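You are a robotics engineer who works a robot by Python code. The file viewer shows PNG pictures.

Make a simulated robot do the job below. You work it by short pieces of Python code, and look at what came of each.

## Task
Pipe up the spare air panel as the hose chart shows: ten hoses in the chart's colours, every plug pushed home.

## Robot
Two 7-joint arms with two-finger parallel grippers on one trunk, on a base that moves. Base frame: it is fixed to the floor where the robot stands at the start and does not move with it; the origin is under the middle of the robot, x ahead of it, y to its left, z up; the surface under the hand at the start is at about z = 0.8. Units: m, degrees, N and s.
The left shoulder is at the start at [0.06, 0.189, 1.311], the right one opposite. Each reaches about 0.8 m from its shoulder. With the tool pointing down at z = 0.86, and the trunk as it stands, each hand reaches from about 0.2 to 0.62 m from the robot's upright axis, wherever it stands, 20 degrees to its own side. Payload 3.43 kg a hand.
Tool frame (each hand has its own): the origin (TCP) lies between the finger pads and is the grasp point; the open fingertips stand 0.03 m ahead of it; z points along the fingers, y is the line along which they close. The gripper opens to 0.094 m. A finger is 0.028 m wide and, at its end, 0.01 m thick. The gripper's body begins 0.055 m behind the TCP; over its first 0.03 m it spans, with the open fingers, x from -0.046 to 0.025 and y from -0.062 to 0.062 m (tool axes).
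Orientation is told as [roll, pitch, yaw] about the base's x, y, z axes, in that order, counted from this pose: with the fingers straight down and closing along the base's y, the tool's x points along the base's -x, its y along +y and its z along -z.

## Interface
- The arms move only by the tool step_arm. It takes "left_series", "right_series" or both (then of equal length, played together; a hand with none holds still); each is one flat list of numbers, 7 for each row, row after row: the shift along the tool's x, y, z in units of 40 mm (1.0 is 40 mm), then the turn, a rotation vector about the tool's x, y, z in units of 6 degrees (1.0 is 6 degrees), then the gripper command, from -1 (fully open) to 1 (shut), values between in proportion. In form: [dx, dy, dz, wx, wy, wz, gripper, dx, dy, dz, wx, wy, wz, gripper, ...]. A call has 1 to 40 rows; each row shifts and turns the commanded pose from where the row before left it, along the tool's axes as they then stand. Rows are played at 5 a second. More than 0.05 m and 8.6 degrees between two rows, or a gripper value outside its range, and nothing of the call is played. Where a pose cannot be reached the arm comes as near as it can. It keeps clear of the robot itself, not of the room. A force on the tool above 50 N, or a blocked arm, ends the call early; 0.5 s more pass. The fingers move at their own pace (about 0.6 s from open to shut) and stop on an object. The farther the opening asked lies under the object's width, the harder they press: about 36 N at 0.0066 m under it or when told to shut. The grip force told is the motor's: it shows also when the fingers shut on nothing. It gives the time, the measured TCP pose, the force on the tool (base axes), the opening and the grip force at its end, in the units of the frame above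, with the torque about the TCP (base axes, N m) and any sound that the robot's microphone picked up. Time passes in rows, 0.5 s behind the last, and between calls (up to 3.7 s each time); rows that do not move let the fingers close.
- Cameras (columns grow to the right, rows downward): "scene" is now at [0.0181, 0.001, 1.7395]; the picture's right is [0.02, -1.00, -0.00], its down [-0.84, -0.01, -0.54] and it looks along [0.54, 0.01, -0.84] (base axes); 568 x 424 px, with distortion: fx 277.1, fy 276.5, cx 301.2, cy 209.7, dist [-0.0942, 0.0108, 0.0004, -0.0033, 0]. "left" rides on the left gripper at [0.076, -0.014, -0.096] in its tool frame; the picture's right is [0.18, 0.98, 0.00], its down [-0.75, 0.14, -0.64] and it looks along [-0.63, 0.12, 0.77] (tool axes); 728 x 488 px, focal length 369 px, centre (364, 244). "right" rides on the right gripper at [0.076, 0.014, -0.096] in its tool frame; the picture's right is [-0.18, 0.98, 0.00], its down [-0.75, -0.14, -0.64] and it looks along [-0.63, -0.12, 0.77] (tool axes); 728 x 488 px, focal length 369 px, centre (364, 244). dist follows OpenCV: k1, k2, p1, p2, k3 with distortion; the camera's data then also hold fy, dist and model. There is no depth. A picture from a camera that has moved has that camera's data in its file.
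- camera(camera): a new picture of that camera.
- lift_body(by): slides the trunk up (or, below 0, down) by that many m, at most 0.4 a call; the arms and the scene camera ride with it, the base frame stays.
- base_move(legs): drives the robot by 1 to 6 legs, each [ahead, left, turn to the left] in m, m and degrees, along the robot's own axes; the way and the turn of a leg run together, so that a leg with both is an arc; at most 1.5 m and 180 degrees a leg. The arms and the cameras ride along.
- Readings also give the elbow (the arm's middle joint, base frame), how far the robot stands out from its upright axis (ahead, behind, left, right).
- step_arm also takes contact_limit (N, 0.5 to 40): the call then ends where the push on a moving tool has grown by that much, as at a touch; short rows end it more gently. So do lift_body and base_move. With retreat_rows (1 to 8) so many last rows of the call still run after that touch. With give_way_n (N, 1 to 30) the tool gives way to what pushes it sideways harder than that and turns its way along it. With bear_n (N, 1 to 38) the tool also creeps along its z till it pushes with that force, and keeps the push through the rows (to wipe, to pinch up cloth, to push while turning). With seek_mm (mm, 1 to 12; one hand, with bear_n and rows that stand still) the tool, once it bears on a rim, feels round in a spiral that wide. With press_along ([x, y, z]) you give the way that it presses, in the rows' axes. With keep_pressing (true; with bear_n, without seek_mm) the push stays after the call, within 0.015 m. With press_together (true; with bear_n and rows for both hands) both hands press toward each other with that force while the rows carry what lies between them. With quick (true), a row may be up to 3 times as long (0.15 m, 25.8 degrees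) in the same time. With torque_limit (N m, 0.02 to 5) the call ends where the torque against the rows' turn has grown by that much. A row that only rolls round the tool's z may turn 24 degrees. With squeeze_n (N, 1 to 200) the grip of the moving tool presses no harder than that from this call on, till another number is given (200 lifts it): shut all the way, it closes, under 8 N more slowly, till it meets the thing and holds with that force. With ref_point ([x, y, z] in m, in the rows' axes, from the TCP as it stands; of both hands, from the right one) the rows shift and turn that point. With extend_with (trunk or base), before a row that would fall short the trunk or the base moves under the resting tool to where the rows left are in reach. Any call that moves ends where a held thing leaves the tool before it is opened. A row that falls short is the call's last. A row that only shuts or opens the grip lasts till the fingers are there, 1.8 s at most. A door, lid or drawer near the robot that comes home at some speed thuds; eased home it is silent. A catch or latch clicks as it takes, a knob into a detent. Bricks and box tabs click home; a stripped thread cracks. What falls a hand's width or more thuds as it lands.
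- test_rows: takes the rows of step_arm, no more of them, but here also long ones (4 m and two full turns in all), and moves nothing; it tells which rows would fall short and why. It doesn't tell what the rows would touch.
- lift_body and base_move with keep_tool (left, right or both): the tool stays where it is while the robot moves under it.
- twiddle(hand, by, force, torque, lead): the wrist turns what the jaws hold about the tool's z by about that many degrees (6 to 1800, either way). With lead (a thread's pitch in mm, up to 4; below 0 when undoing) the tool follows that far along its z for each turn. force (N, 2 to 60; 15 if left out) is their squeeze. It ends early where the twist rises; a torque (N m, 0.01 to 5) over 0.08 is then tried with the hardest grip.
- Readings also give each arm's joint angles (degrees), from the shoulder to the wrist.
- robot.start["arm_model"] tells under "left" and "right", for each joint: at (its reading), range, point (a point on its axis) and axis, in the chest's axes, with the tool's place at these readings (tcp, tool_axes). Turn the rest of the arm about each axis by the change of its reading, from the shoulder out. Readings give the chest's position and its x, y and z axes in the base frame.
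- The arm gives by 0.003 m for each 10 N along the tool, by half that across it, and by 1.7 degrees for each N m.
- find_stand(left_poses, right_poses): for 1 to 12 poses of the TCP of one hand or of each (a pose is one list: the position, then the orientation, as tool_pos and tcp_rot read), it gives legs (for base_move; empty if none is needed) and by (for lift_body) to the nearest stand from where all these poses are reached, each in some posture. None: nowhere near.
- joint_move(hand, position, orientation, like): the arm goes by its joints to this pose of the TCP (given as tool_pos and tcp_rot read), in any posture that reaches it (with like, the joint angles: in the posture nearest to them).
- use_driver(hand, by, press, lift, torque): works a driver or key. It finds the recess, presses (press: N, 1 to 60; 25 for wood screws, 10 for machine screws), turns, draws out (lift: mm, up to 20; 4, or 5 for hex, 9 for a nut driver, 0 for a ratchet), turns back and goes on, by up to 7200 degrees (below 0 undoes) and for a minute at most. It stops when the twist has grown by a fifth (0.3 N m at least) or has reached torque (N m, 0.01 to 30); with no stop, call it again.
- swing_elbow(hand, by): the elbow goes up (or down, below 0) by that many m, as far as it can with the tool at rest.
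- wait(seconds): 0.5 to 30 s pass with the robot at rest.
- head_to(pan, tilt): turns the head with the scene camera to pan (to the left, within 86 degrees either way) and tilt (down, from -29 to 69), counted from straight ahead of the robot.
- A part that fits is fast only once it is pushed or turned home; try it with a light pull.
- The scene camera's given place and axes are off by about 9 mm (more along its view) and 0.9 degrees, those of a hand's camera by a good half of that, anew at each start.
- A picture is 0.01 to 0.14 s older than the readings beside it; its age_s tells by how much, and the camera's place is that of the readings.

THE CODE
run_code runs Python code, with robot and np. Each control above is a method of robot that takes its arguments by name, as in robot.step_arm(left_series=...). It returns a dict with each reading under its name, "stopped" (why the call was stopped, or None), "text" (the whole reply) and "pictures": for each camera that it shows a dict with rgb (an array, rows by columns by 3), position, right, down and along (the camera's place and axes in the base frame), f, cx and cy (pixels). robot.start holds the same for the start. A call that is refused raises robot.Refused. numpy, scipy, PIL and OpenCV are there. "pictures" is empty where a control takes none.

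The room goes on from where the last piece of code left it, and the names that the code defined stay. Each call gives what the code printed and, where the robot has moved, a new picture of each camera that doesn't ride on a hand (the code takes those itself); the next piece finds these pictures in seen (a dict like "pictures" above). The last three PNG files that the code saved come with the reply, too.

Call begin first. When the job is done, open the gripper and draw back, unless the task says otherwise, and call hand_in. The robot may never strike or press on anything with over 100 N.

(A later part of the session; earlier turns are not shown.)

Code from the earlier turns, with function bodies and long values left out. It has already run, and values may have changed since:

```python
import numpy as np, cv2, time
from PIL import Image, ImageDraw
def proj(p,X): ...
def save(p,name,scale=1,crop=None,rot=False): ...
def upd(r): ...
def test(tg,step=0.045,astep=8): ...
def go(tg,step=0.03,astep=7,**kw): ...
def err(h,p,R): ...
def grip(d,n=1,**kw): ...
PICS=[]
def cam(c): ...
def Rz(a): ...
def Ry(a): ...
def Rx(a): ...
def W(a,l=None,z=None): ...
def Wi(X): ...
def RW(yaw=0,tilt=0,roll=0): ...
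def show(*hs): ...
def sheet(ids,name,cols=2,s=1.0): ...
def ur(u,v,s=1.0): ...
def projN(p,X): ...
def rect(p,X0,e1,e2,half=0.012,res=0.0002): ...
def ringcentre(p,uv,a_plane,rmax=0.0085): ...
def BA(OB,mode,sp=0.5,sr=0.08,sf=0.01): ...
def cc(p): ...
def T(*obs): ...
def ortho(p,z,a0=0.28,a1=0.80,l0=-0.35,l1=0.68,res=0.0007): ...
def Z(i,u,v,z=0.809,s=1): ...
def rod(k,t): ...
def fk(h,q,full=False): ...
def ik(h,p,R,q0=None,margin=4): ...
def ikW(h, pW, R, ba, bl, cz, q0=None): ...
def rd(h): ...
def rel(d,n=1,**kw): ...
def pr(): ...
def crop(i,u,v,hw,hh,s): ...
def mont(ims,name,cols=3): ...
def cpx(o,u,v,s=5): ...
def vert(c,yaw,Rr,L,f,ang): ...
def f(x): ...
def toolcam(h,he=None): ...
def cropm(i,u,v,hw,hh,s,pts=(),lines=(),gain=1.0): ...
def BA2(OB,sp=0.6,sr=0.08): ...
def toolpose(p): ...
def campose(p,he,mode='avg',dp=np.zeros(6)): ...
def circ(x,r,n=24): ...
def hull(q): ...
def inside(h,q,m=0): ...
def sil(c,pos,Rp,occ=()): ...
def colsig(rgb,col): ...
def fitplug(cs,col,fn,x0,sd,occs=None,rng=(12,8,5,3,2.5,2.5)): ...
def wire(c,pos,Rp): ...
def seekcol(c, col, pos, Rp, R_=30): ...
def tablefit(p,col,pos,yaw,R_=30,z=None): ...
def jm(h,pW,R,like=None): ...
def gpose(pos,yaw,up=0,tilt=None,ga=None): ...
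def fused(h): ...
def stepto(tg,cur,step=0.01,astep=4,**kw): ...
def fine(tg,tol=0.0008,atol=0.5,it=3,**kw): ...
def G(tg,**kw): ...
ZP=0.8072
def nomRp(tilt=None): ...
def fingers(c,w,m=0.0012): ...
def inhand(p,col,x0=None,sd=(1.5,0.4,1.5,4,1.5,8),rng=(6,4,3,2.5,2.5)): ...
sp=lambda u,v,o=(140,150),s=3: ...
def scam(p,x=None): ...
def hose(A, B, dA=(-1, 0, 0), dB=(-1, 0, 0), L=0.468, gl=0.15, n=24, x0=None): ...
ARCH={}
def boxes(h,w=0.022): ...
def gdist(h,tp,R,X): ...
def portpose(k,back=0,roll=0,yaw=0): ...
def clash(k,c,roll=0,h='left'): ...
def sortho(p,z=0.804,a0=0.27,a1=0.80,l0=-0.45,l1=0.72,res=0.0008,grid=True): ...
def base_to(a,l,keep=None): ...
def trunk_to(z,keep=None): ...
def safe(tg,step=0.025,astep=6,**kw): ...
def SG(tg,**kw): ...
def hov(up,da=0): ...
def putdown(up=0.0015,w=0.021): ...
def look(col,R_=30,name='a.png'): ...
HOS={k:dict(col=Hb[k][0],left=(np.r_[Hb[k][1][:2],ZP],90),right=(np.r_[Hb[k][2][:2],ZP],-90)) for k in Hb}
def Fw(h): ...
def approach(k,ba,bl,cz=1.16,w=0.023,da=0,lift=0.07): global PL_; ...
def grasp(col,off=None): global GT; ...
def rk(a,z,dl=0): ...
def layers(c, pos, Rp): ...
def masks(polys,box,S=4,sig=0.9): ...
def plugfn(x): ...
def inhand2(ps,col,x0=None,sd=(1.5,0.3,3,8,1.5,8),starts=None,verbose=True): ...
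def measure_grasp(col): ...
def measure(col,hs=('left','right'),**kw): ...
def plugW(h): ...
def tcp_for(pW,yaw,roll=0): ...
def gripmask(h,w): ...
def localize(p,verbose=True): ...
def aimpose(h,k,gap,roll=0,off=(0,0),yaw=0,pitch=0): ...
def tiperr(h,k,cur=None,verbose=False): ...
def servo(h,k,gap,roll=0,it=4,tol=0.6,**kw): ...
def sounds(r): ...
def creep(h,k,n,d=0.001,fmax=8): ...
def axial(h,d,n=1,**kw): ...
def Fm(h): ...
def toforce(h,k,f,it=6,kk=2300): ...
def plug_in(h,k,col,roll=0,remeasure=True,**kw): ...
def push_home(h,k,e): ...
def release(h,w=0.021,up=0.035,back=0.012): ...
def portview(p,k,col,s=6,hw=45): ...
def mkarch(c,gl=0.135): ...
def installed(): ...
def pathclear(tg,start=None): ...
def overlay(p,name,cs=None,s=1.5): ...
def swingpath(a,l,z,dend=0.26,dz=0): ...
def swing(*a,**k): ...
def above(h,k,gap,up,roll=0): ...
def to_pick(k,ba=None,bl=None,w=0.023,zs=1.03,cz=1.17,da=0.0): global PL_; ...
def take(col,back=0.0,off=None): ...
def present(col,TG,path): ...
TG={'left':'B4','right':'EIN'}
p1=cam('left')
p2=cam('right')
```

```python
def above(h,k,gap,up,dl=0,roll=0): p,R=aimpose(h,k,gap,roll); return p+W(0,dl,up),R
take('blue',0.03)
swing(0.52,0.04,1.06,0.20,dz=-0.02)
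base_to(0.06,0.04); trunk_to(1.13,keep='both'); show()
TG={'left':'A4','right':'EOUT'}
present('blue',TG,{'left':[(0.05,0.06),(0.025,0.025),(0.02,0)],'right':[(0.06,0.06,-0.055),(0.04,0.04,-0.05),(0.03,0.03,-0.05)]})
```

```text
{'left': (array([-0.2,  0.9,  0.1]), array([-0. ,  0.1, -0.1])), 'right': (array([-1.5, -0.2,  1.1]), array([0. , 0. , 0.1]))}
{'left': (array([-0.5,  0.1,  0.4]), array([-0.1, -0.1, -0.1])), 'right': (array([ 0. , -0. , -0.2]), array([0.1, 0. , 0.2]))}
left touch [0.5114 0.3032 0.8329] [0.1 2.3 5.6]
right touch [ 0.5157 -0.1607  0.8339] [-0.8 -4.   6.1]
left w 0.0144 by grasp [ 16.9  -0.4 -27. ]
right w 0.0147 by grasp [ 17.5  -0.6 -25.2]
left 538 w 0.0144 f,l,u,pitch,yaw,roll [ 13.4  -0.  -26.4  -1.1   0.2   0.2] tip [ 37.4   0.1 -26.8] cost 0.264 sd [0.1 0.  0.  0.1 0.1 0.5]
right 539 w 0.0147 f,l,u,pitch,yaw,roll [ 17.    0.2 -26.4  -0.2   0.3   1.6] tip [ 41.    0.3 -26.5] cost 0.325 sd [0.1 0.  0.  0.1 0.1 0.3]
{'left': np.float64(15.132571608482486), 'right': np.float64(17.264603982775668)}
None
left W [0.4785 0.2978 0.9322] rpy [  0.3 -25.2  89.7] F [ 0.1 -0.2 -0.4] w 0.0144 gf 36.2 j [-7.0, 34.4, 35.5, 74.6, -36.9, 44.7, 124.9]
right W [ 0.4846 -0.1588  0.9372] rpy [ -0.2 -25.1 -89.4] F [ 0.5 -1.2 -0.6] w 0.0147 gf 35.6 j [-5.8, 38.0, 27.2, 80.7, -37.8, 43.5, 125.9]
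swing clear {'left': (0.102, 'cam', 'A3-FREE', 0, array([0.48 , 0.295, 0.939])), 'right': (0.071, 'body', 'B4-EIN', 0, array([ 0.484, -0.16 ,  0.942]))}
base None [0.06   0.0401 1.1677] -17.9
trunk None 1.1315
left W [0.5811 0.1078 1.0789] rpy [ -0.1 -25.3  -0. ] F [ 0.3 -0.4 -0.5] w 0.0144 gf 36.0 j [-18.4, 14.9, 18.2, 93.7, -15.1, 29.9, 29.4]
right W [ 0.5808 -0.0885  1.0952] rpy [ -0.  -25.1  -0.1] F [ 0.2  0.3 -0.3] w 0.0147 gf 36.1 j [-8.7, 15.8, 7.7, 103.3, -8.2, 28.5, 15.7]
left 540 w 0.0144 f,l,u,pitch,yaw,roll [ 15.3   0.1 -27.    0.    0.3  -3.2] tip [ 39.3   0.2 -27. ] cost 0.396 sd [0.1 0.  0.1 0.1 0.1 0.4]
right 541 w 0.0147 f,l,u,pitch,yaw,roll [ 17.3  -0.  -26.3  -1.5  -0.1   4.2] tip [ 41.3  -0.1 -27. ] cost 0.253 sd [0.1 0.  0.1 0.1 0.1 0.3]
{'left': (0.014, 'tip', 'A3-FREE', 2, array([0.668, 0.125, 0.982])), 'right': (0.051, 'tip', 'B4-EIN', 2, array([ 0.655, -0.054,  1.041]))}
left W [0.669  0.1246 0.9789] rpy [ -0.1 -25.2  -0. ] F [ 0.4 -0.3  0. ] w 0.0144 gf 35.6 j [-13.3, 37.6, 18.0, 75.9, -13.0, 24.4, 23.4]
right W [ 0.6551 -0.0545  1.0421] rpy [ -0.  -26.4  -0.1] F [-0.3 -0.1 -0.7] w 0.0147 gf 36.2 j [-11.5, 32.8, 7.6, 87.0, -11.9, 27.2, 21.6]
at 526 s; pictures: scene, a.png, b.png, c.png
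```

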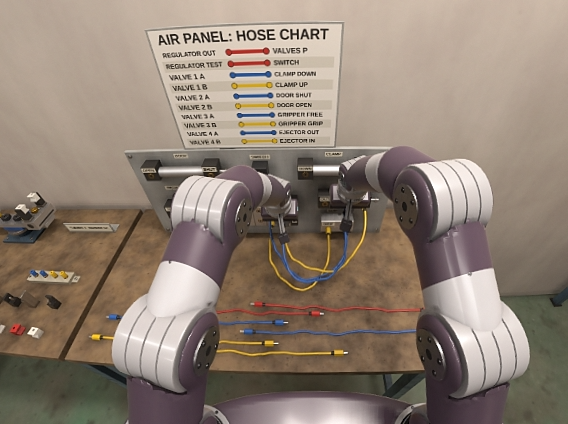

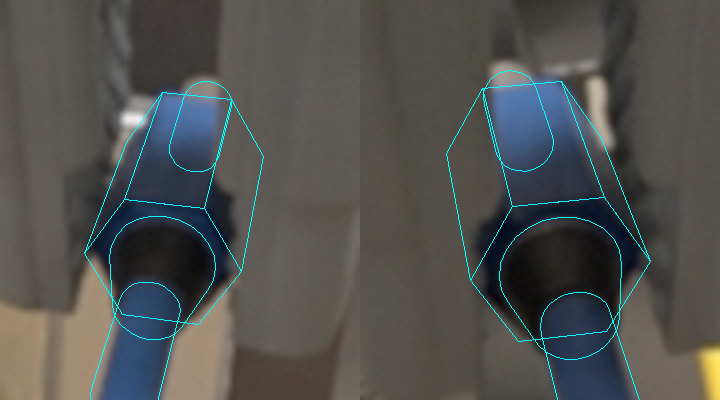

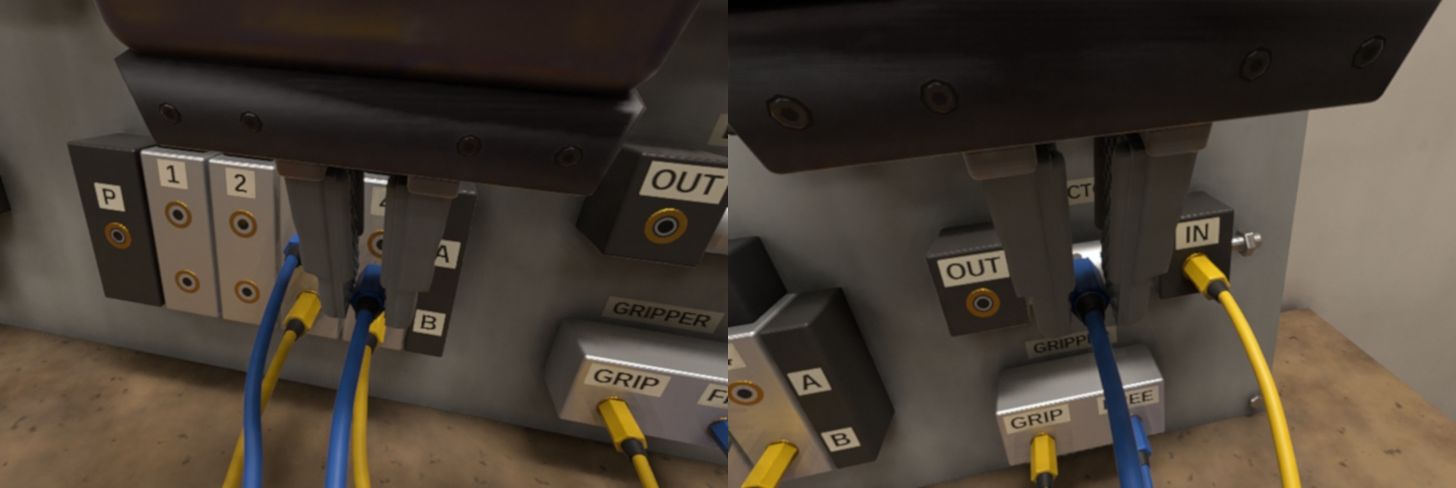

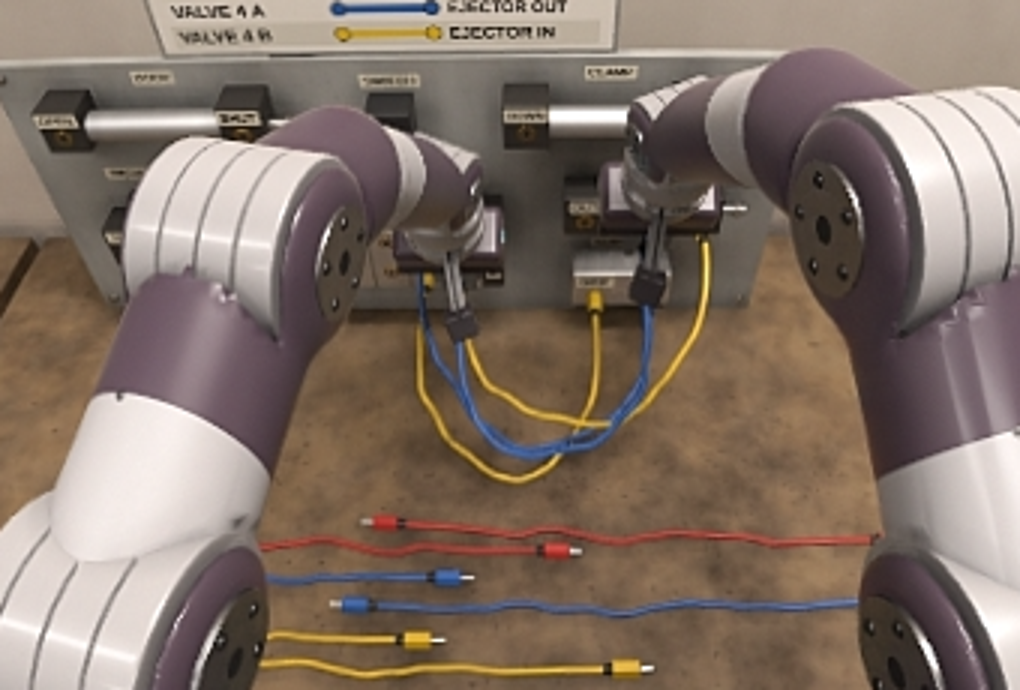

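```python
plug_in('left','A4','blue'); release('left',up=0.04,back=0.012); p1=cam('left')
safe({'left':[(W(0.62,0.23,1.07),RW(0,20))]})
safe({'right':[above('right','EOUT',0.025,0.015),above('right','EOUT',0.02,0)]},step=0.012,contact_limit=5)
plug_in('right','EOUT','blue'); release('right'); p2=cam('right')
sheet([p1['id'],p2['id']],'b.png')
```

```text
left 545 w 0.0144 f,l,u,pitch,yaw,roll [ 15.2   0.4 -26.6   0.7   0.3   3. ] tip [ 39.2   0.5 -26.3] cost 0.561 sd [0.1 0.  0.1 0.1 0.1 0.4]
  left ports ['A1', 'A2', 'B1', 'B2', 'EOUT', 'P'] corr [ 0.2 -0.2  0.2] res [ 0.1  0.  -0.   0.  -0.  -0.  -0.  -0.   0.   0.  -0.   0.1]
  left A4 tip [-19.6  -0.7  -2.1] ang [0.2 0.8] F [ 0.4 -0.3  0. ]
  left A4 tip [-2.4  1.1  0.9] ang [ 0.2 -0.4] F [-0.6  0.1  0.4]
  left A4 tip [-4.3 -0.1  1.3] ang [0.7 0.1] F [-0.3  0.3 -1.4]
  left A4 tip [-3.9 -0.2 -0.1] ang [0.2 0.1] F [ 0.4 -0.2 -0.3]
   tip [1.9 0.  0.4] F [-2.9 -0.5  2.4] 
   tip [2.6 0.  0.4] F [-4.8 -0.3  2.2] 0.0144 []
   tip [5.3 0.3 0.2] F [-4.6 -0.1  2.2] 0.0144 []
   tip [5.8 0.3 0.4] F [-6.5 -0.6  1.6] 0.0144 []
   tip [6.5 0.1 0.4] F [-9.9 -0.7  1. ] 0.0144 []
   tip [7.3 0.2 0.3] F [-12.4  -0.7   1.8] 0.0144 []
   tip [10.6  0.3  0.3] F [-9.6 -0.3  1.3] 0.0144 ['heard: snap']
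   tip [11.7  0.2  0.3] F [-11.1  -2.3   1.2] 0.0144 []
   tip [11.6  0.2  0.3] F [-14.7  -2.8   1.8] 0.0144 []
   tip [11.6  0.3  0.2] F [-18.5  -2.6   4. ] 0.0144 []
   tip [11.3  0.2  0.4] F [-6.9 -2.4  2.7] 0.0144 []
   tip [11.5  0.3  0.3] F [ 3.  -1.7 -1. ] 0.0144 []
   tip [11.4  0.2  0.3] F [ 1.9 -2.   1. ] 0.0144 []
   tip [11.4  0.3  0.3] F [ 0.2 -0.1  0.7] 0.0144 []
A4 {'snap': True, 'depth': 11.6, 'F': -18.5, 'pull': 3.0, 'depth_pull': 11.5}
right 565 w 0.0147 f,l,u,pitch,yaw,roll [ 17.3   0.  -26.2  -0.8  -0.1   4. ] tip [ 41.3  -0.  -26.5] cost 0.260 sd [0.1 0.  0.1 0.1 0.1 0.3]
  right EOUT tip [-21.2   0.1  -1.2] ang [0.2 0.9] F [-0.5  0.7  1. ]
  right EOUT tip [-3.4  0.2  0. ] ang [-0.   0.2] F [-0.3 -0.  -0.7]
   tip [ 1.5 -0.7  0. ] F [-2.1 -1.1 -2.7] 
   tip [ 2.7 -0.9 -0.4] F [-4.7 -1.3 -2.4] 0.0147 []
   tip [ 4.2 -0.2  0.1] F [-4.2 -0.7 -0.4] 0.0147 []
   tip [ 5.4  0.3 -0.8] F [-7.2  0.6 -0.4] 0.0147 []
   tip [ 6.7  0.4 -0.4] F [-9.7 -0.8 -1.4] 0.0147 []
   tip [ 7.  -0.4  0.2] F [-12.7  -1.2   0.4] 0.0147 []
   tip [10.9 -0.1 -0.1] F [-9.5 -0.8 -1.5] 0.0147 ['heard: snap']
   tip [11.5  0.2 -0.3] F [-10.8  -0.5  -1.6] 0.0147 []
   tip [11.7  0.4 -0.5] F [-15.9  -2.6  -0. ] 0.0147 []
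   tip [11.4  1.  -0.3] F [-5.  -3.   0.3] 0.0147 []
   tip [11.5 -0.3 -0. ] F [ 4.8 -1.2 -1.6] 0.0147 []
   tip [10.7  0.2  0.1] F [ 6.3  0.2 -3. ] 0.0147 []
   tip [11.5 -0.4  0.4] F [ 4.  -0.8 -3.2] 0.0147 []
   tip [11.  -0.1  0.3] F [-0.3 -1.  -2.6] 0.0147 []
EOUT {'snap': True, 'depth': 11.7, 'F': -15.9, 'pull': 4.0, 'depth_pull': 11.5}
at 574 s; pictures: scene, c.png, b.png
```

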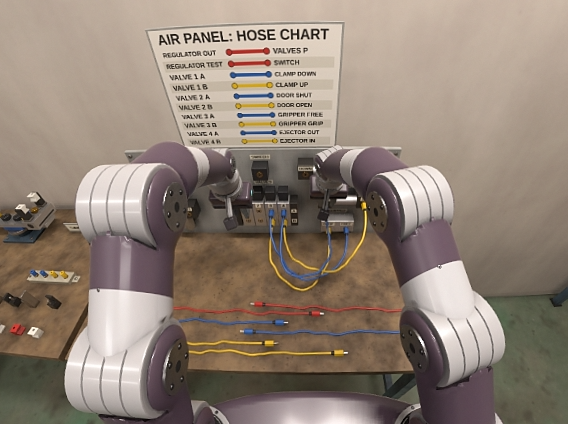

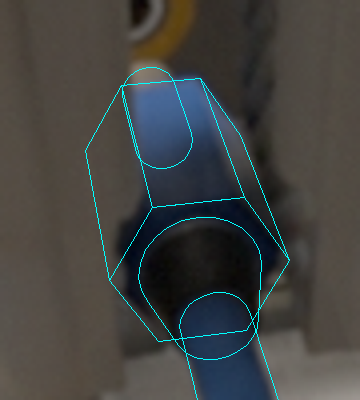

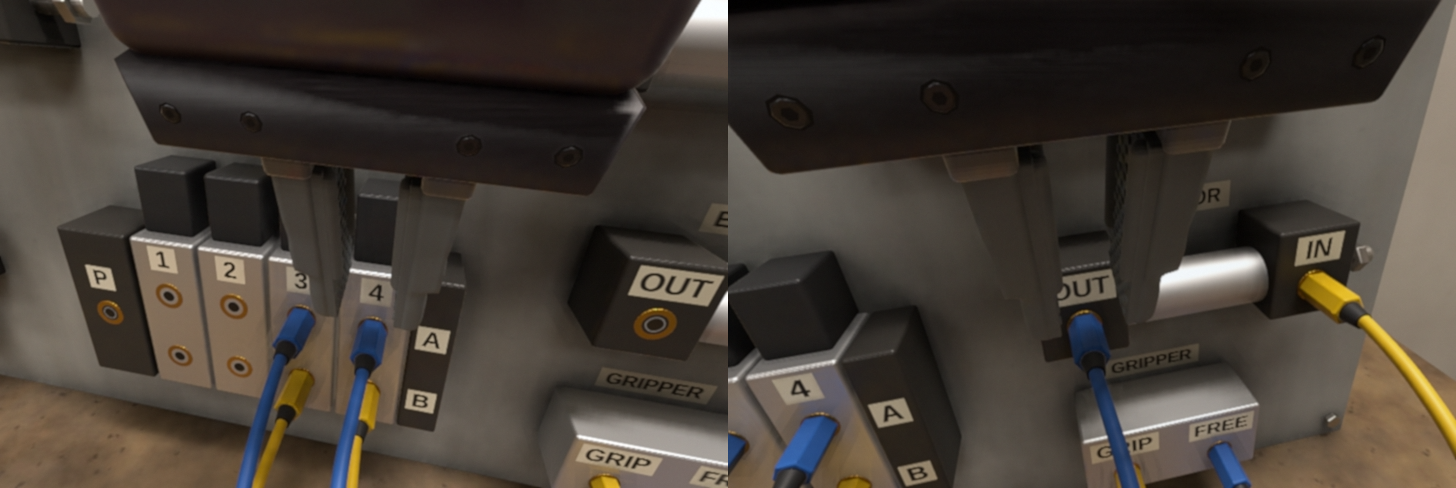

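```python
to_pick(5,w=0.0215,zs=1.06)
```

```text
standby {'left': (0.104, 'tip', 'A3-FREE', 0, array([0.619, 0.23 , 1.069])), 'right': (0.029, 'tip', 'A4-EOUT', 0, array([ 0.68 , -0.005,  1.049]))}
base None [-0.0281 -0.0585  1.1311] -18.4
trunk None 1.1692
down {'left': (0.014, 'cam', 'A4-EOUT', 3, array([0.481, 0.178, 0.834])), 'right': (0.087, 'cam', 'B4-EIN', 3, array([ 0.462, -0.285,  0.855]))}
left W [0.4787 0.1763 0.8686] rpy [ -0.2 -25.1  87.3] F [-0.5  0.6  0.3] w 0.0214 gf 0.0 j [-5.5, 44.3, 38.0, 66.2, -40.9, 40.1, 126.4]
right W [ 0.4602 -0.285   0.8719] rpy [  0.  -25.1 -92.9] F [ 0.2 -0.5 -0.3] w 0.0214 gf 0.1 j [-6.0, 45.2, 33.1, 73.3, -40.6, 40.0, 133.3]
left plug [0.4821 0.194  0.8072] moved [ 0.7 -1. ] yaw 87.4 0.25 80 95
right plug [ 0.4596 -0.3018  0.8072] moved [-1.4  0.2] yaw -92.8 0.26 100 116
at 584 s; pictures: scene, b.png, a.png, c.png
```

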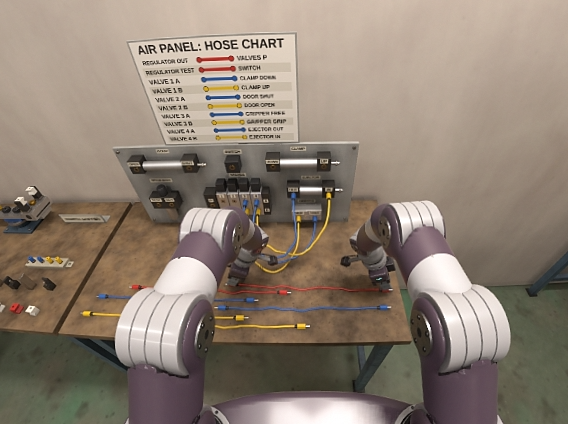

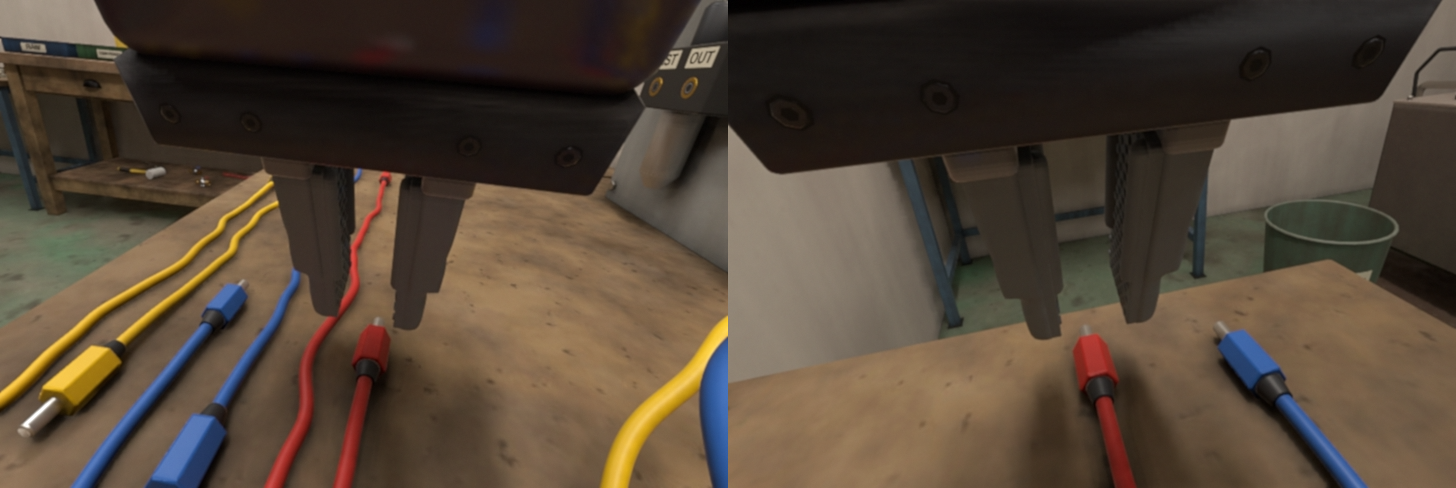

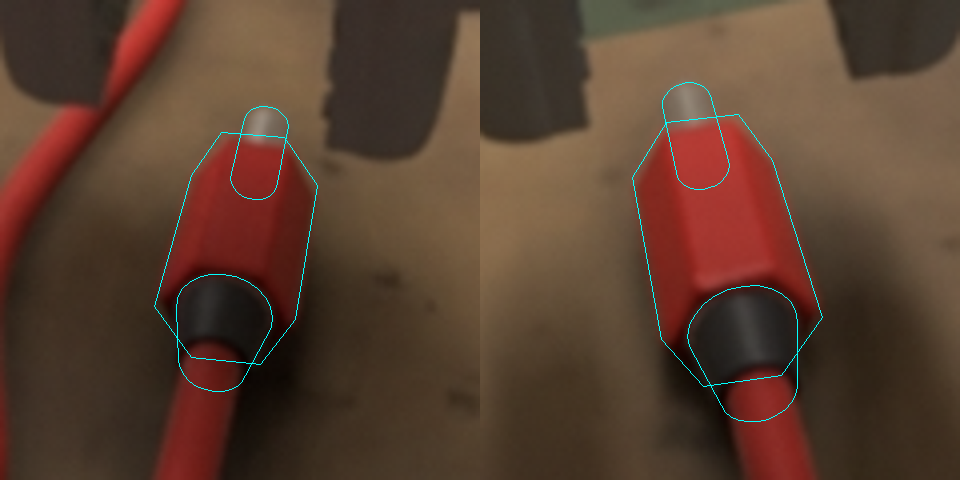

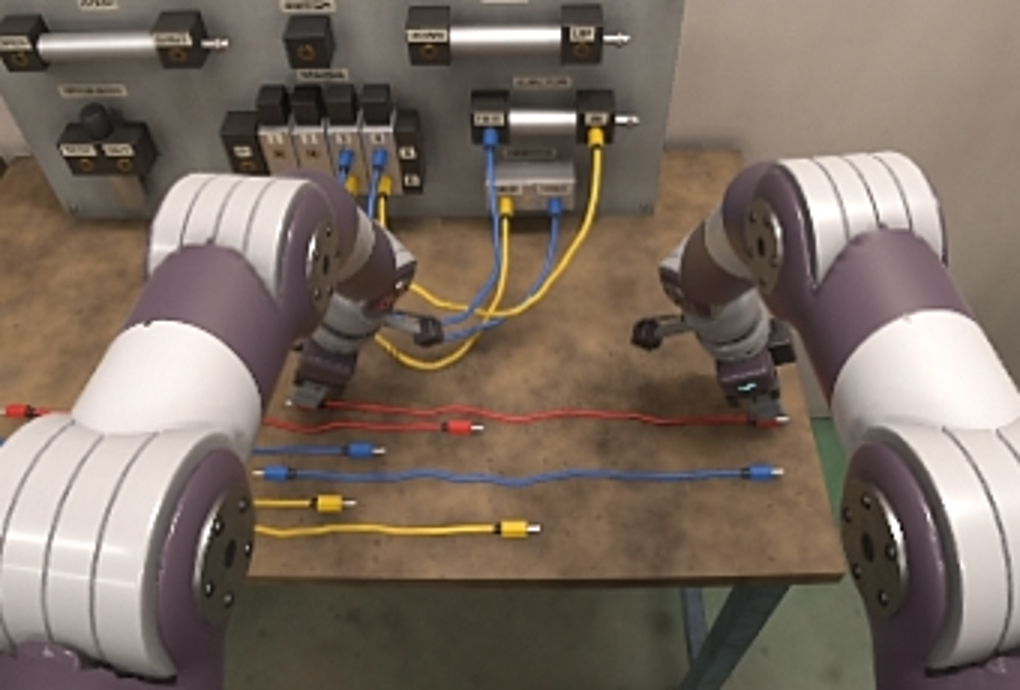

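```python
pl=PICS[[p['id'] for p in PICS if p['cam']=='left'][-1]]
print([Z(pl['id'],u,v,0.8035) for u,v in [(312,350),(306,380),(303,420)]])
take('red',0.0,off={'left':0.001})
swing(0.50,-0.05,1.06,0.20)
base_to(-0.02,0.31); base_to(0.06,0.31); trunk_to(1.12,keep='both'); show()
TG={'left':'ROUT','right':'P'}
present('red',TG,{'left':[(0.06,0.06,0.02),(0.03,0.025),(0.022,0)],'right':[(0.06,0.06,-0.03),(0.045,0.05,-0.03),(0.04,0.04,-0.03)]})
```

```text
[array([0.4534, 0.1922, 0.8035]), array([0.4556, 0.173 , 0.8035]), array([0.4598, 0.1529, 0.8035])]
{'left': (array([-0.8, -0.1,  0. ]), array([ 0.1, -0.1, -0.3])), 'right': (array([0.3, 0.4, 0.3]), array([0. , 0.1, 0.2]))}
{'left': (array([-0.9, -1.1, -0.3]), array([-0.5,  0.3, -0.3])), 'right': (array([-1.4, -0.6, -0.6]), array([ 0.2, -0.1, -0.2]))}
left touch [0.4815 0.1793 0.8325] [-0.3  2.5  3.4]
right touch [ 0.4614 -0.2868  0.8331] [-2.4 -1.6  4.7]
left w 0.0145 by grasp [ 14.9   1.1 -25.8]
right w 0.0144 by grasp [ 15.2  -2.9 -26.4]
left 612 w 0.0145 f,l,u,pitch,yaw,roll [ 15.9   0.1 -26.3  -0.6  -0.2   1.6] tip [ 39.9  -0.  -26.5] cost 0.206 sd [0.1 0.  0.  0.2 0.1 0.7]
right 613 w 0.0144 f,l,u,pitch,yaw,roll [ 14.7  -0.  -26.3   0.2   0.3   0.9] tip [ 38.7   0.1 -26.2] cost 0.150 sd [0.1 0.  0.  0.1 0.1 0.5]
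{'left': np.float64(15.423759160406373), 'right': np.float64(14.925390171731596)}
left W [0.48   0.174  0.9358] rpy [ -0.2 -25.3  87.8] F [-0.  -0.2 -0.4] w 0.0145 gf 36.1 j [-6.0, 35.3, 36.2, 70.7, -36.8, 45.5, 121.6]
right W [ 0.4617 -0.2818  0.9348] rpy [ -0.2 -25.2 -93.1] F [ 0.1  0.8 -0.5] w 0.0144 gf 36.2 j [-6.7, 36.5, 31.2, 77.6, -36.1, 45.4, 128.1]
swing clear {'left': (0.078, 'fin', 'A4-EOUT', 0, array([0.477, 0.174, 0.941])), 'right': (0.106, 'cam', 'B4-EIN', 0, array([ 0.464, -0.281,  0.939]))}
base None [-0.0196  0.3138  1.1687] -18.2
base None [0.062  0.3111 1.1687] -18.5
trunk None 1.121
left W [0.5762 0.4177 1.087 ] rpy [ -0.  -25.1  -0.2] F [1.1 0.5 0. ] w 0.0145 gf 36.6 j [-12.8, 11.1, 17.2, 96.9, -10.5, 30.5, 20.2]
right W [0.5717 0.2194 1.0888] rpy [ -0.1 -25.2   0.6] F [-0.6 -0.7 -1.1] w 0.0144 gf 35.9 j [-14.6, 13.2, 12.5, 100.2, -12.3, 30.2, 23.6]
left 614 w 0.0145 f,l,u,pitch,yaw,roll [ 15.4   0.1 -25.8  -1.4  -0.1   2.1] tip [ 39.4   0.  -26.4] cost 0.164 sd [0.1 0.  0.1 0.1 0.1 0.5]
right 615 w 0.0144 f,l,u,pitch,yaw,roll [ 15.   -0.  -26.1  -0.5  -0.    4.3] tip [ 38.9  -0.  -26.3] cost 0.233 sd [0.1 0.  0.1 0.1 0.1 0.4]
{'left': (0.234, 'body', 'A3-FREE', 2, array([0.665, 0.44 , 0.965])), 'right': (0.073, 'tip', 'A3-FREE', 2, array([0.648, 0.259, 1.001]))}
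left W [0.6664 0.4408 0.9639] rpy [ -0.  -26.2  -0.1] F [-0.9 -0.2 -0.5] w 0.0145 gf 35.8 j [-7.6, 34.8, 19.8, 80.0, -9.7, 19.3, 15.5]
right W [0.6501 0.259  0.998 ] rpy [ -0.1 -25.6   0.1] F [ 0.  -0.3 -0.5] w 0.0144 gf 36.4 j [-17.1, 34.3, 13.6, 82.4, -17.3, 26.1, 31.2]
at 615 s; pictures: scene, a.png, b.png, c.png
```

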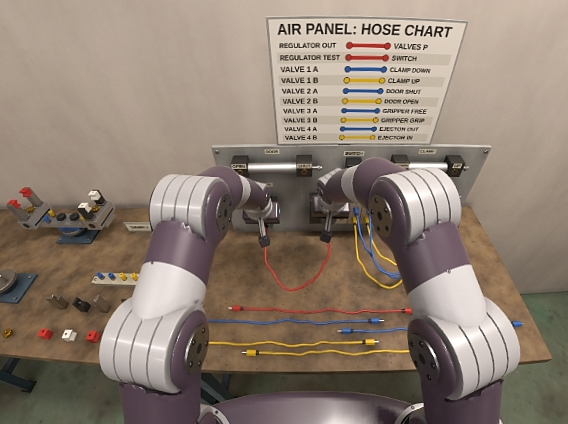

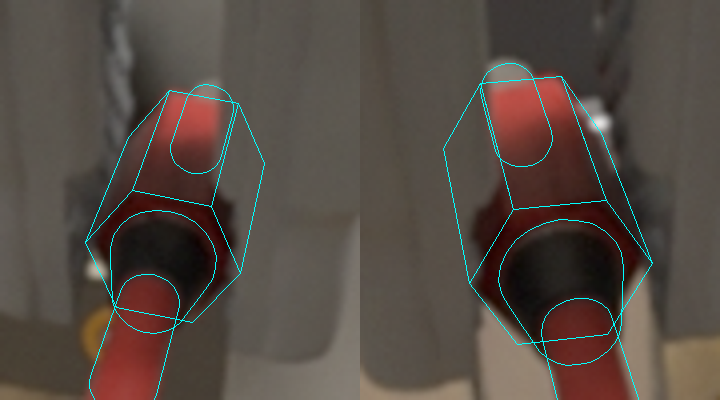

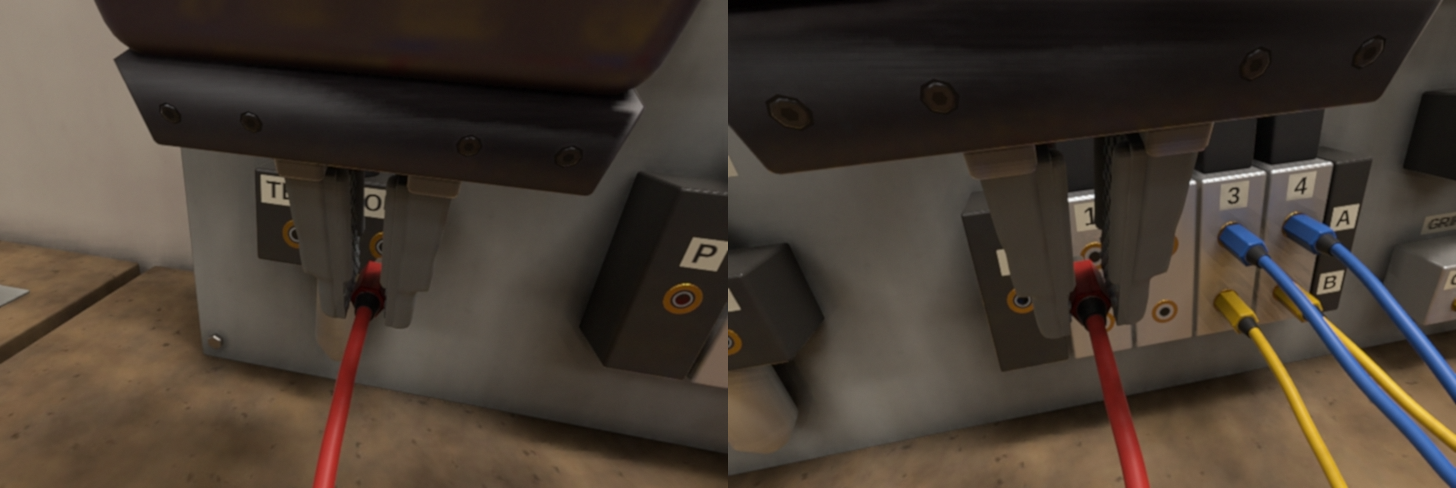

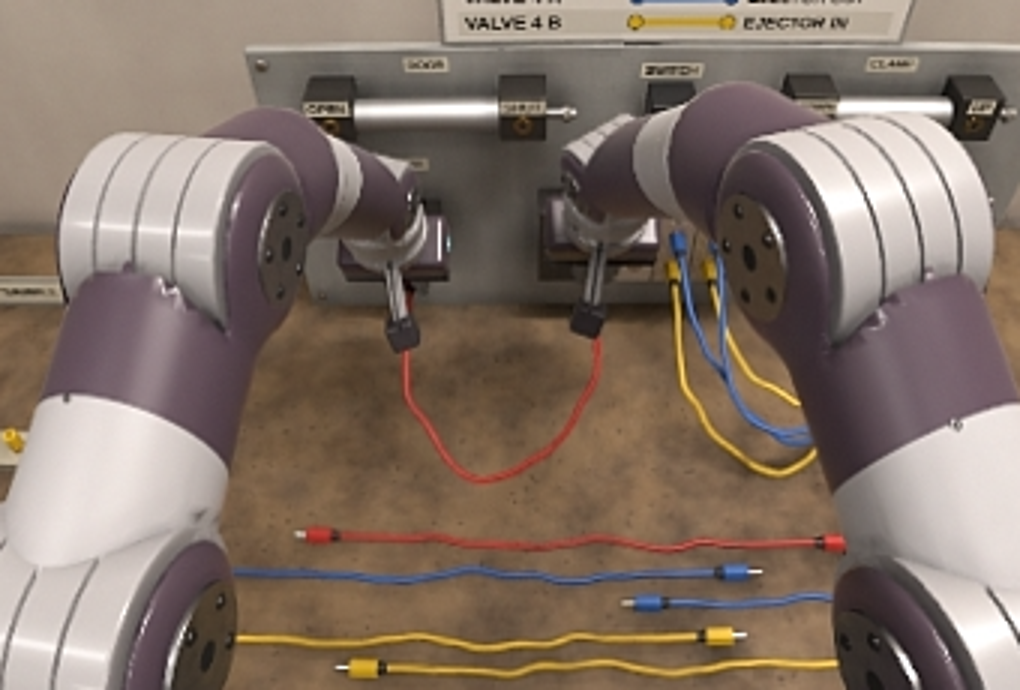

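```python
plug_in('left','ROUT','red'); release('left',up=0.04,back=0.012); p1=cam('left')
safe({'left':[(W(0.62,0.52,1.06),RW(0,20))]})
safe({'right':[above('right','P',0.025,0.015),above('right','P',0.02,0)]},step=0.012,contact_limit=5)
plug_in('right','P','red'); release('right'); p2=cam('right')
sheet([p1['id'],p2['id']],'b.png')
```

```text
left 619 w 0.0145 f,l,u,pitch,yaw,roll [ 15.4   0.1 -25.8  -1.6  -0.1   1.7] tip [ 39.4   0.1 -26.5] cost 0.182 sd [0.1 0.  0.1 0.1 0.1 0.5]
  left ports ['P'] corr [ 0.  -0.   0.1] res [-0.  0.]
  left ROUT tip [-21.7   0.9  -0.5] ang [-0.3 -0.4] F [-0.9 -0.2 -0.5]
  left ROUT tip [-3.7 -0.   0.8] ang [0.1 0.1] F [-0.2  0.3 -1.1]
  left ROUT tip [-3.8  0.6 -1.3] ang [0.1 0.2] F [ 0.6 -0.2 -0.5]
  left ROUT tip [-3.9 -1.   0.4] ang [-0.4  0.1] F [-0.6  0.5 -0.4]
  left ROUT tip [-3.3 -0.4  0.1] ang [0.  0.2] F [-0.2 -0.3  0.1]
   tip [ 1.6  1.5 -0.3] F [-2.4  1.4 -2. ] 
   tip [ 1.8  1.3 -0.5] F [-3.3  0.4 -1.5] 0.0145 []
   tip [ 4.1  0.9 -0.6] F [-3.3  1.  -2.1] 0.0145 []
   tip [ 5.2  1.1 -0.1] F [-5.1 -0.1 -1.6] 0.0145 []
   tip [ 5.6  0.3 -0.3] F [-7.4 -0.3 -0.1] 0.0145 []
   tip [ 6.9  0.5 -0.6] F [-9.7  1.9 -0.2] 0.0145 []
   tip [ 7.2  1.7 -1.2] F [-12.   -0.1   0.5] 0.0145 []
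   tip [11.5  0.4 -0.4] F [-9.1 -0.3  0.3] 0.0145 ['heard: snap']
   tip [11.7  0.4 -0.5] F [-14.7  -0.5   0. ] 0.0145 []
   tip [11.8  0.5 -0.4] F [-18.8   1.3   0.8] 0.0145 []
   tip [11.7  0.3 -0.2] F [-6.2  1.5 -1. ] 0.0145 []
   tip [11.3  0.2 -0. ] F [ 4.2  1.4 -5. ] 0.0145 []
   tip [11.3  0.2  0. ] F [ 2.5  1.8 -3. ] 0.0145 []
   tip [11.9  0.4 -0.4] F [-2.2  1.1 -3.3] 0.0145 []
   tip [11.5  0.3 -0.1] F [-1.3 -0.3 -5.1] 0.0145 []
   tip [11.3  0.2  0. ] F [-1.2  1.6 -3.6] 0.0145 []
   tip [11.8  0.3 -0.2] F [ 1.7  1.9 -3.2] 0.0145 []
   tip [11.7  0.3 -0.2] F [-0.6  1.7 -2.3] 0.0145 []
ROUT {'snap': True, 'depth': 11.8, 'F': -18.8, 'pull': 4.2, 'depth_pull': 11.3}
right 644 w 0.0144 f,l,u,pitch,yaw,roll [ 15.    0.  -26.   -0.6  -0.    4.8] tip [ 39.   -0.  -26.3] cost 0.266 sd [0.1 0.  0.1 0.1 0.1 0.4]
  right ports ['A2', 'B2'] corr [0.1 0.2 0. ] res [-0. -0.  0.  0.]
  right P tip [-19.1   0.2  -0.3] ang [-0.1 -0. ] F [ 0.5 -0.3 -0.9]
  right P tip [-3.1 -0.7 -0.5] ang [-0.1 -0. ] F [ 0.1  0.3 -0.7]
  right P tip [-4.7 -0.2 -0.8] ang [-0.1 -0.1] F [-0.5 -0.7 -1. ]
  right P tip [-4.1  0.3  0.4] ang [-0.  -0.1] F [ 0.  -0.3  0.5]
   tip [ 1.7  0.  -0.4] F [-1.  -1.3 -2. ] 
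   tip [ 2.6  0.1 -0.3] F [-4.  -1.5 -1.9] 0.0144 []
   tip [ 5.3 -0.1 -0.4] F [-3.1 -2.2 -2.8] 0.0144 []
   tip [ 5.3  0.1 -0.1] F [-4.9 -2.3 -3.2] 0.0144 []
   tip [ 6.4 -0.  -0.3] F [-6.9 -1.8 -1.8] 0.0144 []
   tip [ 7.7 -0.1 -0.5] F [-11.2  -1.7  -1.3] 0.0144 []
   tip [10.7 -0.1 -0.3] F [-9.8 -1.9 -0.9] 0.0144 []
   tip [12.3 -0.1 -0.3] F [-10.   -1.2  -1.2] 0.0144 ['heard: snap']
   tip [12.2 -0.  -0.3] F [-14.3  -1.7  -0.2] 0.0144 []
   tip [12.2  0.  -0.3] F [-19.1  -1.5   0.1] 0.0144 []
   tip [12.3  0.  -0.3] F [-5.4 -1.8 -3.2] 0.0144 []
   tip [12.1  0.  -0.1] F [ 4.4 -1.3 -7.2] 0.0144 []
   tip [12.1  0.  -0.1] F [-0.2 -1.2 -5.3] 0.0144 []
P {'snap': True, 'depth': 12.2, 'F': -19.1, 'pull': 4.4, 'depth_pull': 12.1}
at 667 s; pictures: scene, c.png, b.png
```

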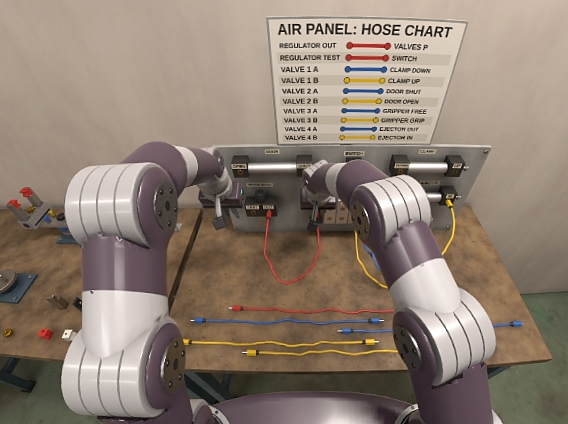

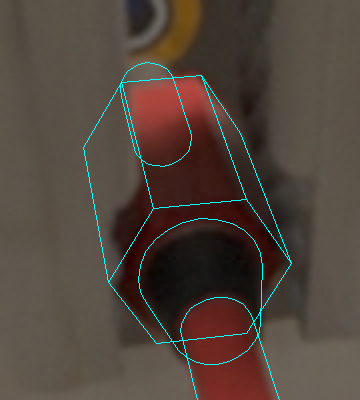

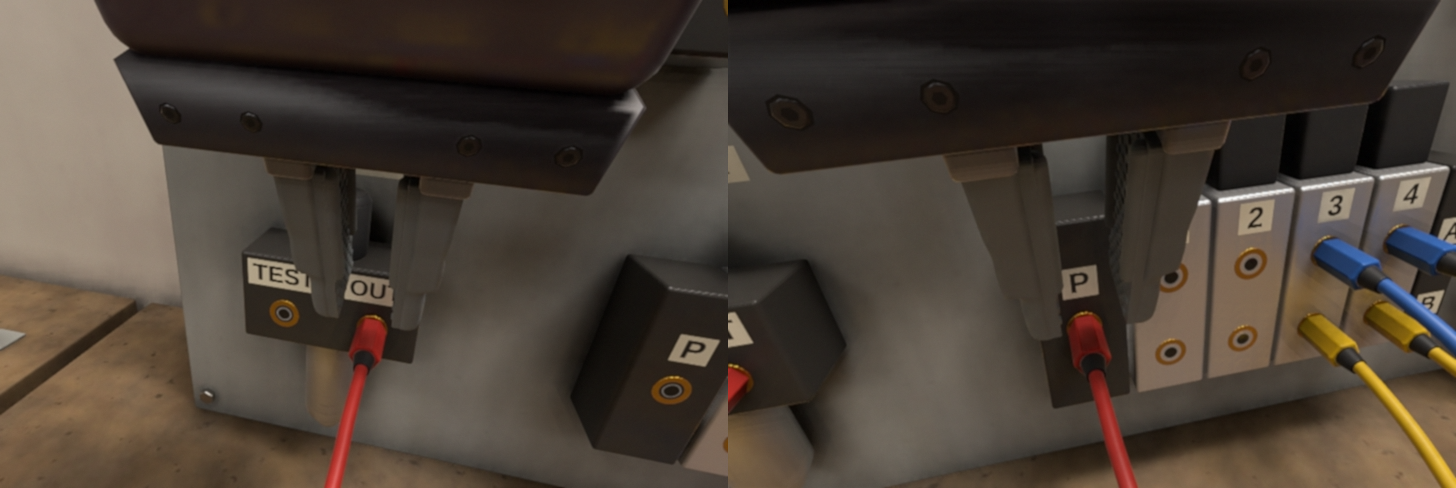

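```python
def clr(k,cs,roll,h,gaps=(0,0.012,0.022)):
    return min(((*gdist(h,*portpose(k,b,roll),ARCH[c]),c) for c in cs for b in gaps),key=lambda t:t[0])
base5=installed(); print(base5)
def rep(k,h,extra):
    print(k,extra,' '.join('r%d:%.0f(%s,%s)'%(r_,*(lambda t:(t[0]*1000,t[1],t[2]))(clr(k,base5+extra,r_,h))) for r_ in (-45,-30,-15,0,15,30,45)))
rep('B2','right',[]); rep('B1','left',['B2-OPEN']); rep('B1','left',[]); rep('B2','right',['B1-UP'])
Y=['B1-UP','B2-OPEN']
rep('A1','left',Y); rep('DOWN','right',Y); rep('A2','right',Y+['A1-DOWN']); rep('A2','right',Y+['A1-DOWN','TEST-SW']); rep('SHUT','left',Y+['A1-DOWN','TEST-SW'])
rep('TEST','left',Y+['A1-DOWN']); rep('SW','right',Y+['A1-DOWN','A2-SHUT'])
for c in ('B1-UP','B2-OPEN','TEST-SW','A2-SHUT','A1-DOWN'): print(c); print(ARCH[c][::8].round(3).T)
```

```text
['ROUT-P', 'A3-FREE', 'B3-GRIP', 'A4-EOUT', 'B4-EIN']
B2 [] r-45:-7(body,ROUT-P) r-30:12(body,ROUT-P) r-15:14(tip,B3-GRIP) r0:9(fin,A3-FREE) r15:-4(fin,A3-FREE) r30:-17(fin,A3-FREE) r45:-17(body,A4-EOUT)
B1 ['B2-OPEN'] r-45:-17(fin,ROUT-P) r-30:-6(fin,ROUT-P) r-15:4(fin,ROUT-P) r0:10(tip,B2-OPEN) r15:5(fin,B2-OPEN) r30:-3(body,A3-FREE) r45:-19(body,A3-FREE)
B1 [] r-45:-17(fin,ROUT-P) r-30:-6(fin,ROUT-P) r-15:4(fin,ROUT-P) r0:11(fin,ROUT-P) r15:17(fin,ROUT-P) r30:-3(body,A3-FREE) r45:-19(body,A3-FREE)
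B2 ['B1-UP'] r-45:-7(body,ROUT-P) r-30:-2(fin,B1-UP) r-15:2(tip,B1-UP) r0:5(tip,B1-UP) r15:-4(fin,A3-FREE) r30:-17(fin,A3-FREE) r45:-17(body,B1-UP)
A1 ['B1-UP', 'B2-OPEN'] r-45:14(fin,ROUT-P) r-30:21(fin,ROUT-P) r-15:22(tip,ROUT-P) r0:22(tip,ROUT-P) r15:25(tip,ROUT-P) r30:24(tip,B1-UP) r45:15(body,A3-FREE)
DOWN ['B1-UP', 'B2-OPEN'] r-45:90(tip,B1-UP) r-30:92(tip,B1-UP) r-15:88(tip,B1-UP) r0:84(tip,B1-UP) r15:81(tip,B1-UP) r30:73(body,B1-UP) r45:54(body,B1-UP)
A2 ['B1-UP', 'B2-OPEN', 'A1-DOWN'] r-45:-3(fin,A1-DOWN) r-30:3(fin,A1-DOWN) r-15:10(fin,A1-DOWN) r0:14(tip,A1-DOWN) r15:10(fin,A3-FREE) r30:4(fin,A3-FREE) r45:-33(wrist,A1-DOWN)
A2 ['B1-UP', 'B2-OPEN', 'A1-DOWN', 'TEST-SW'] r-45:-8(cam,TEST-SW) r-30:-9(body,TEST-SW) r-15:-14(body,TEST-SW) r0:-14(body,TEST-SW) r15:-15(body,TEST-SW) r30:4(fin,A3-FREE) r45:-33(wrist,A1-DOWN)
SHUT ['B1-UP', 'B2-OPEN', 'A1-DOWN', 'TEST-SW'] r-45:76(body,B2-OPEN) r-30:97(body,B2-OPEN) r-15:103(tip,TEST-SW) r0:101(fin,TEST-SW) r15:87(body,TEST-SW) r30:67(body,TEST-SW) r45:48(body,TEST-SW)
TEST ['B1-UP', 'B2-OPEN', 'A1-DOWN'] r-45:29(tip,ROUT-P) r-30:17(body,B2-OPEN) r-15:-17(wrist,B2-OPEN) r0:-22(wrist,B2-OPEN) r15:-15(wrist,B2-OPEN) r30:-11(body,B2-OPEN) r45:-6(stalk,B2-OPEN)
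SW ['B1-UP', 'B2-OPEN', 'A1-DOWN', 'A2-SHUT'] r-45:48(body,A2-SHUT) r-30:71(body,A2-SHUT) r-15:92(body,A2-SHUT) r0:101(fin,A1-DOWN) r15:83(body,A1-DOWN) r30:63(body,A1-DOWN) r45:41(body,A1-DOWN)
B1-UP
[[ 0.727  0.682  0.656  0.641  0.633  0.629  0.627  0.627  0.627  0.629  0.631  0.636  0.644  0.659  0.685]
 [ 0.245  0.242  0.223  0.196  0.166  0.136  0.106  0.076  0.047  0.019 -0.01  -0.037 -0.064 -0.087 -0.102]
 [ 0.909  0.911  0.918  0.928  0.94   0.954  0.968  0.983  0.999  1.016  1.033  1.052  1.07   1.087  1.098]]
B2-OPEN
[[0.727 0.681 0.651 0.628 0.611 0.6   0.594 0.592 0.593 0.598 0.605 0.616 0.632 0.655 0.685]
 [0.205 0.207 0.221 0.243 0.27  0.299 0.328 0.357 0.385 0.412 0.436 0.459 0.48  0.496 0.504]
 [0.91  0.91  0.913 0.919 0.928 0.94  0.954 0.97  0.988 1.008 1.029 1.05  1.071 1.088 1.098]]
TEST-SW
[[0.727 0.681 0.651 0.626 0.608 0.596 0.589 0.586 0.587 0.592 0.6   0.613 0.631 0.655 0.685]
 [0.491 0.489 0.476 0.455 0.427 0.398 0.367 0.337 0.308 0.28  0.255 0.231 0.211 0.195 0.187]
 [0.939 0.939 0.94  0.943 0.949 0.957 0.968 0.981 0.997 1.015 1.034 1.054 1.073 1.089 1.098]]
A2-SHUT
[[0.727 0.681 0.649 0.617 0.586 0.558 0.537 0.527 0.53  0.544 0.565 0.592 0.621 0.652 0.685]
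 [0.205 0.206 0.207 0.213 0.224 0.242 0.264 0.288 0.308 0.322 0.329 0.332 0.331 0.328 0.326]
 [0.955 0.953 0.948 0.941 0.936 0.939 0.951 0.972 0.998 1.024 1.048 1.068 1.083 1.094 1.099]]
A1-DOWN
[[0.727 0.681 0.649 0.618 0.589 0.566 0.549 0.542 0.544 0.555 0.573 0.596 0.623 0.653 0.685]
 [0.246 0.245 0.24  0.23  0.213 0.19  0.163 0.135 0.109 0.089 0.074 0.064 0.058 0.056 0.056]
 [0.955 0.954 0.95  0.945 0.942 0.945 0.954 0.97  0.991 1.014 1.037 1.059 1.078 1.092 1.099]]
at 667 s; pictures: none, as the robot has not moved
```

```python
upd(robot.head_to(pan=85,tilt=69)); s1=cam('scene'); upd(robot.head_to(pan=-85,tilt=69)); s2=cam('scene'); upd(robot.head_to(pan=0,tilt=45))
for s,n in ((s1,'a.png'),(s2,'b.png')):
    im=Image.fromarray(s['rgb']).resize((1136,848),Image.BICUBIC); d=ImageDraw.Draw(im); c=scam(s)
    for a_ in np.arange(-0.8,0.61,0.2):
        for l_ in np.arange(-0.8,1.21,0.2):
            X=W(a_,l_,0); v=X-c['position']
            if v@c['along']/np.linalg.norm(v)>0.62:
                q=proj(c,X)*2; d.text(tuple(q),'+%.1f,%.1f'%(a_,l_),fill=(0,255,255))
    im.save(n)
```

```text
at 674 s; pictures: scene, a.png, b.png
```

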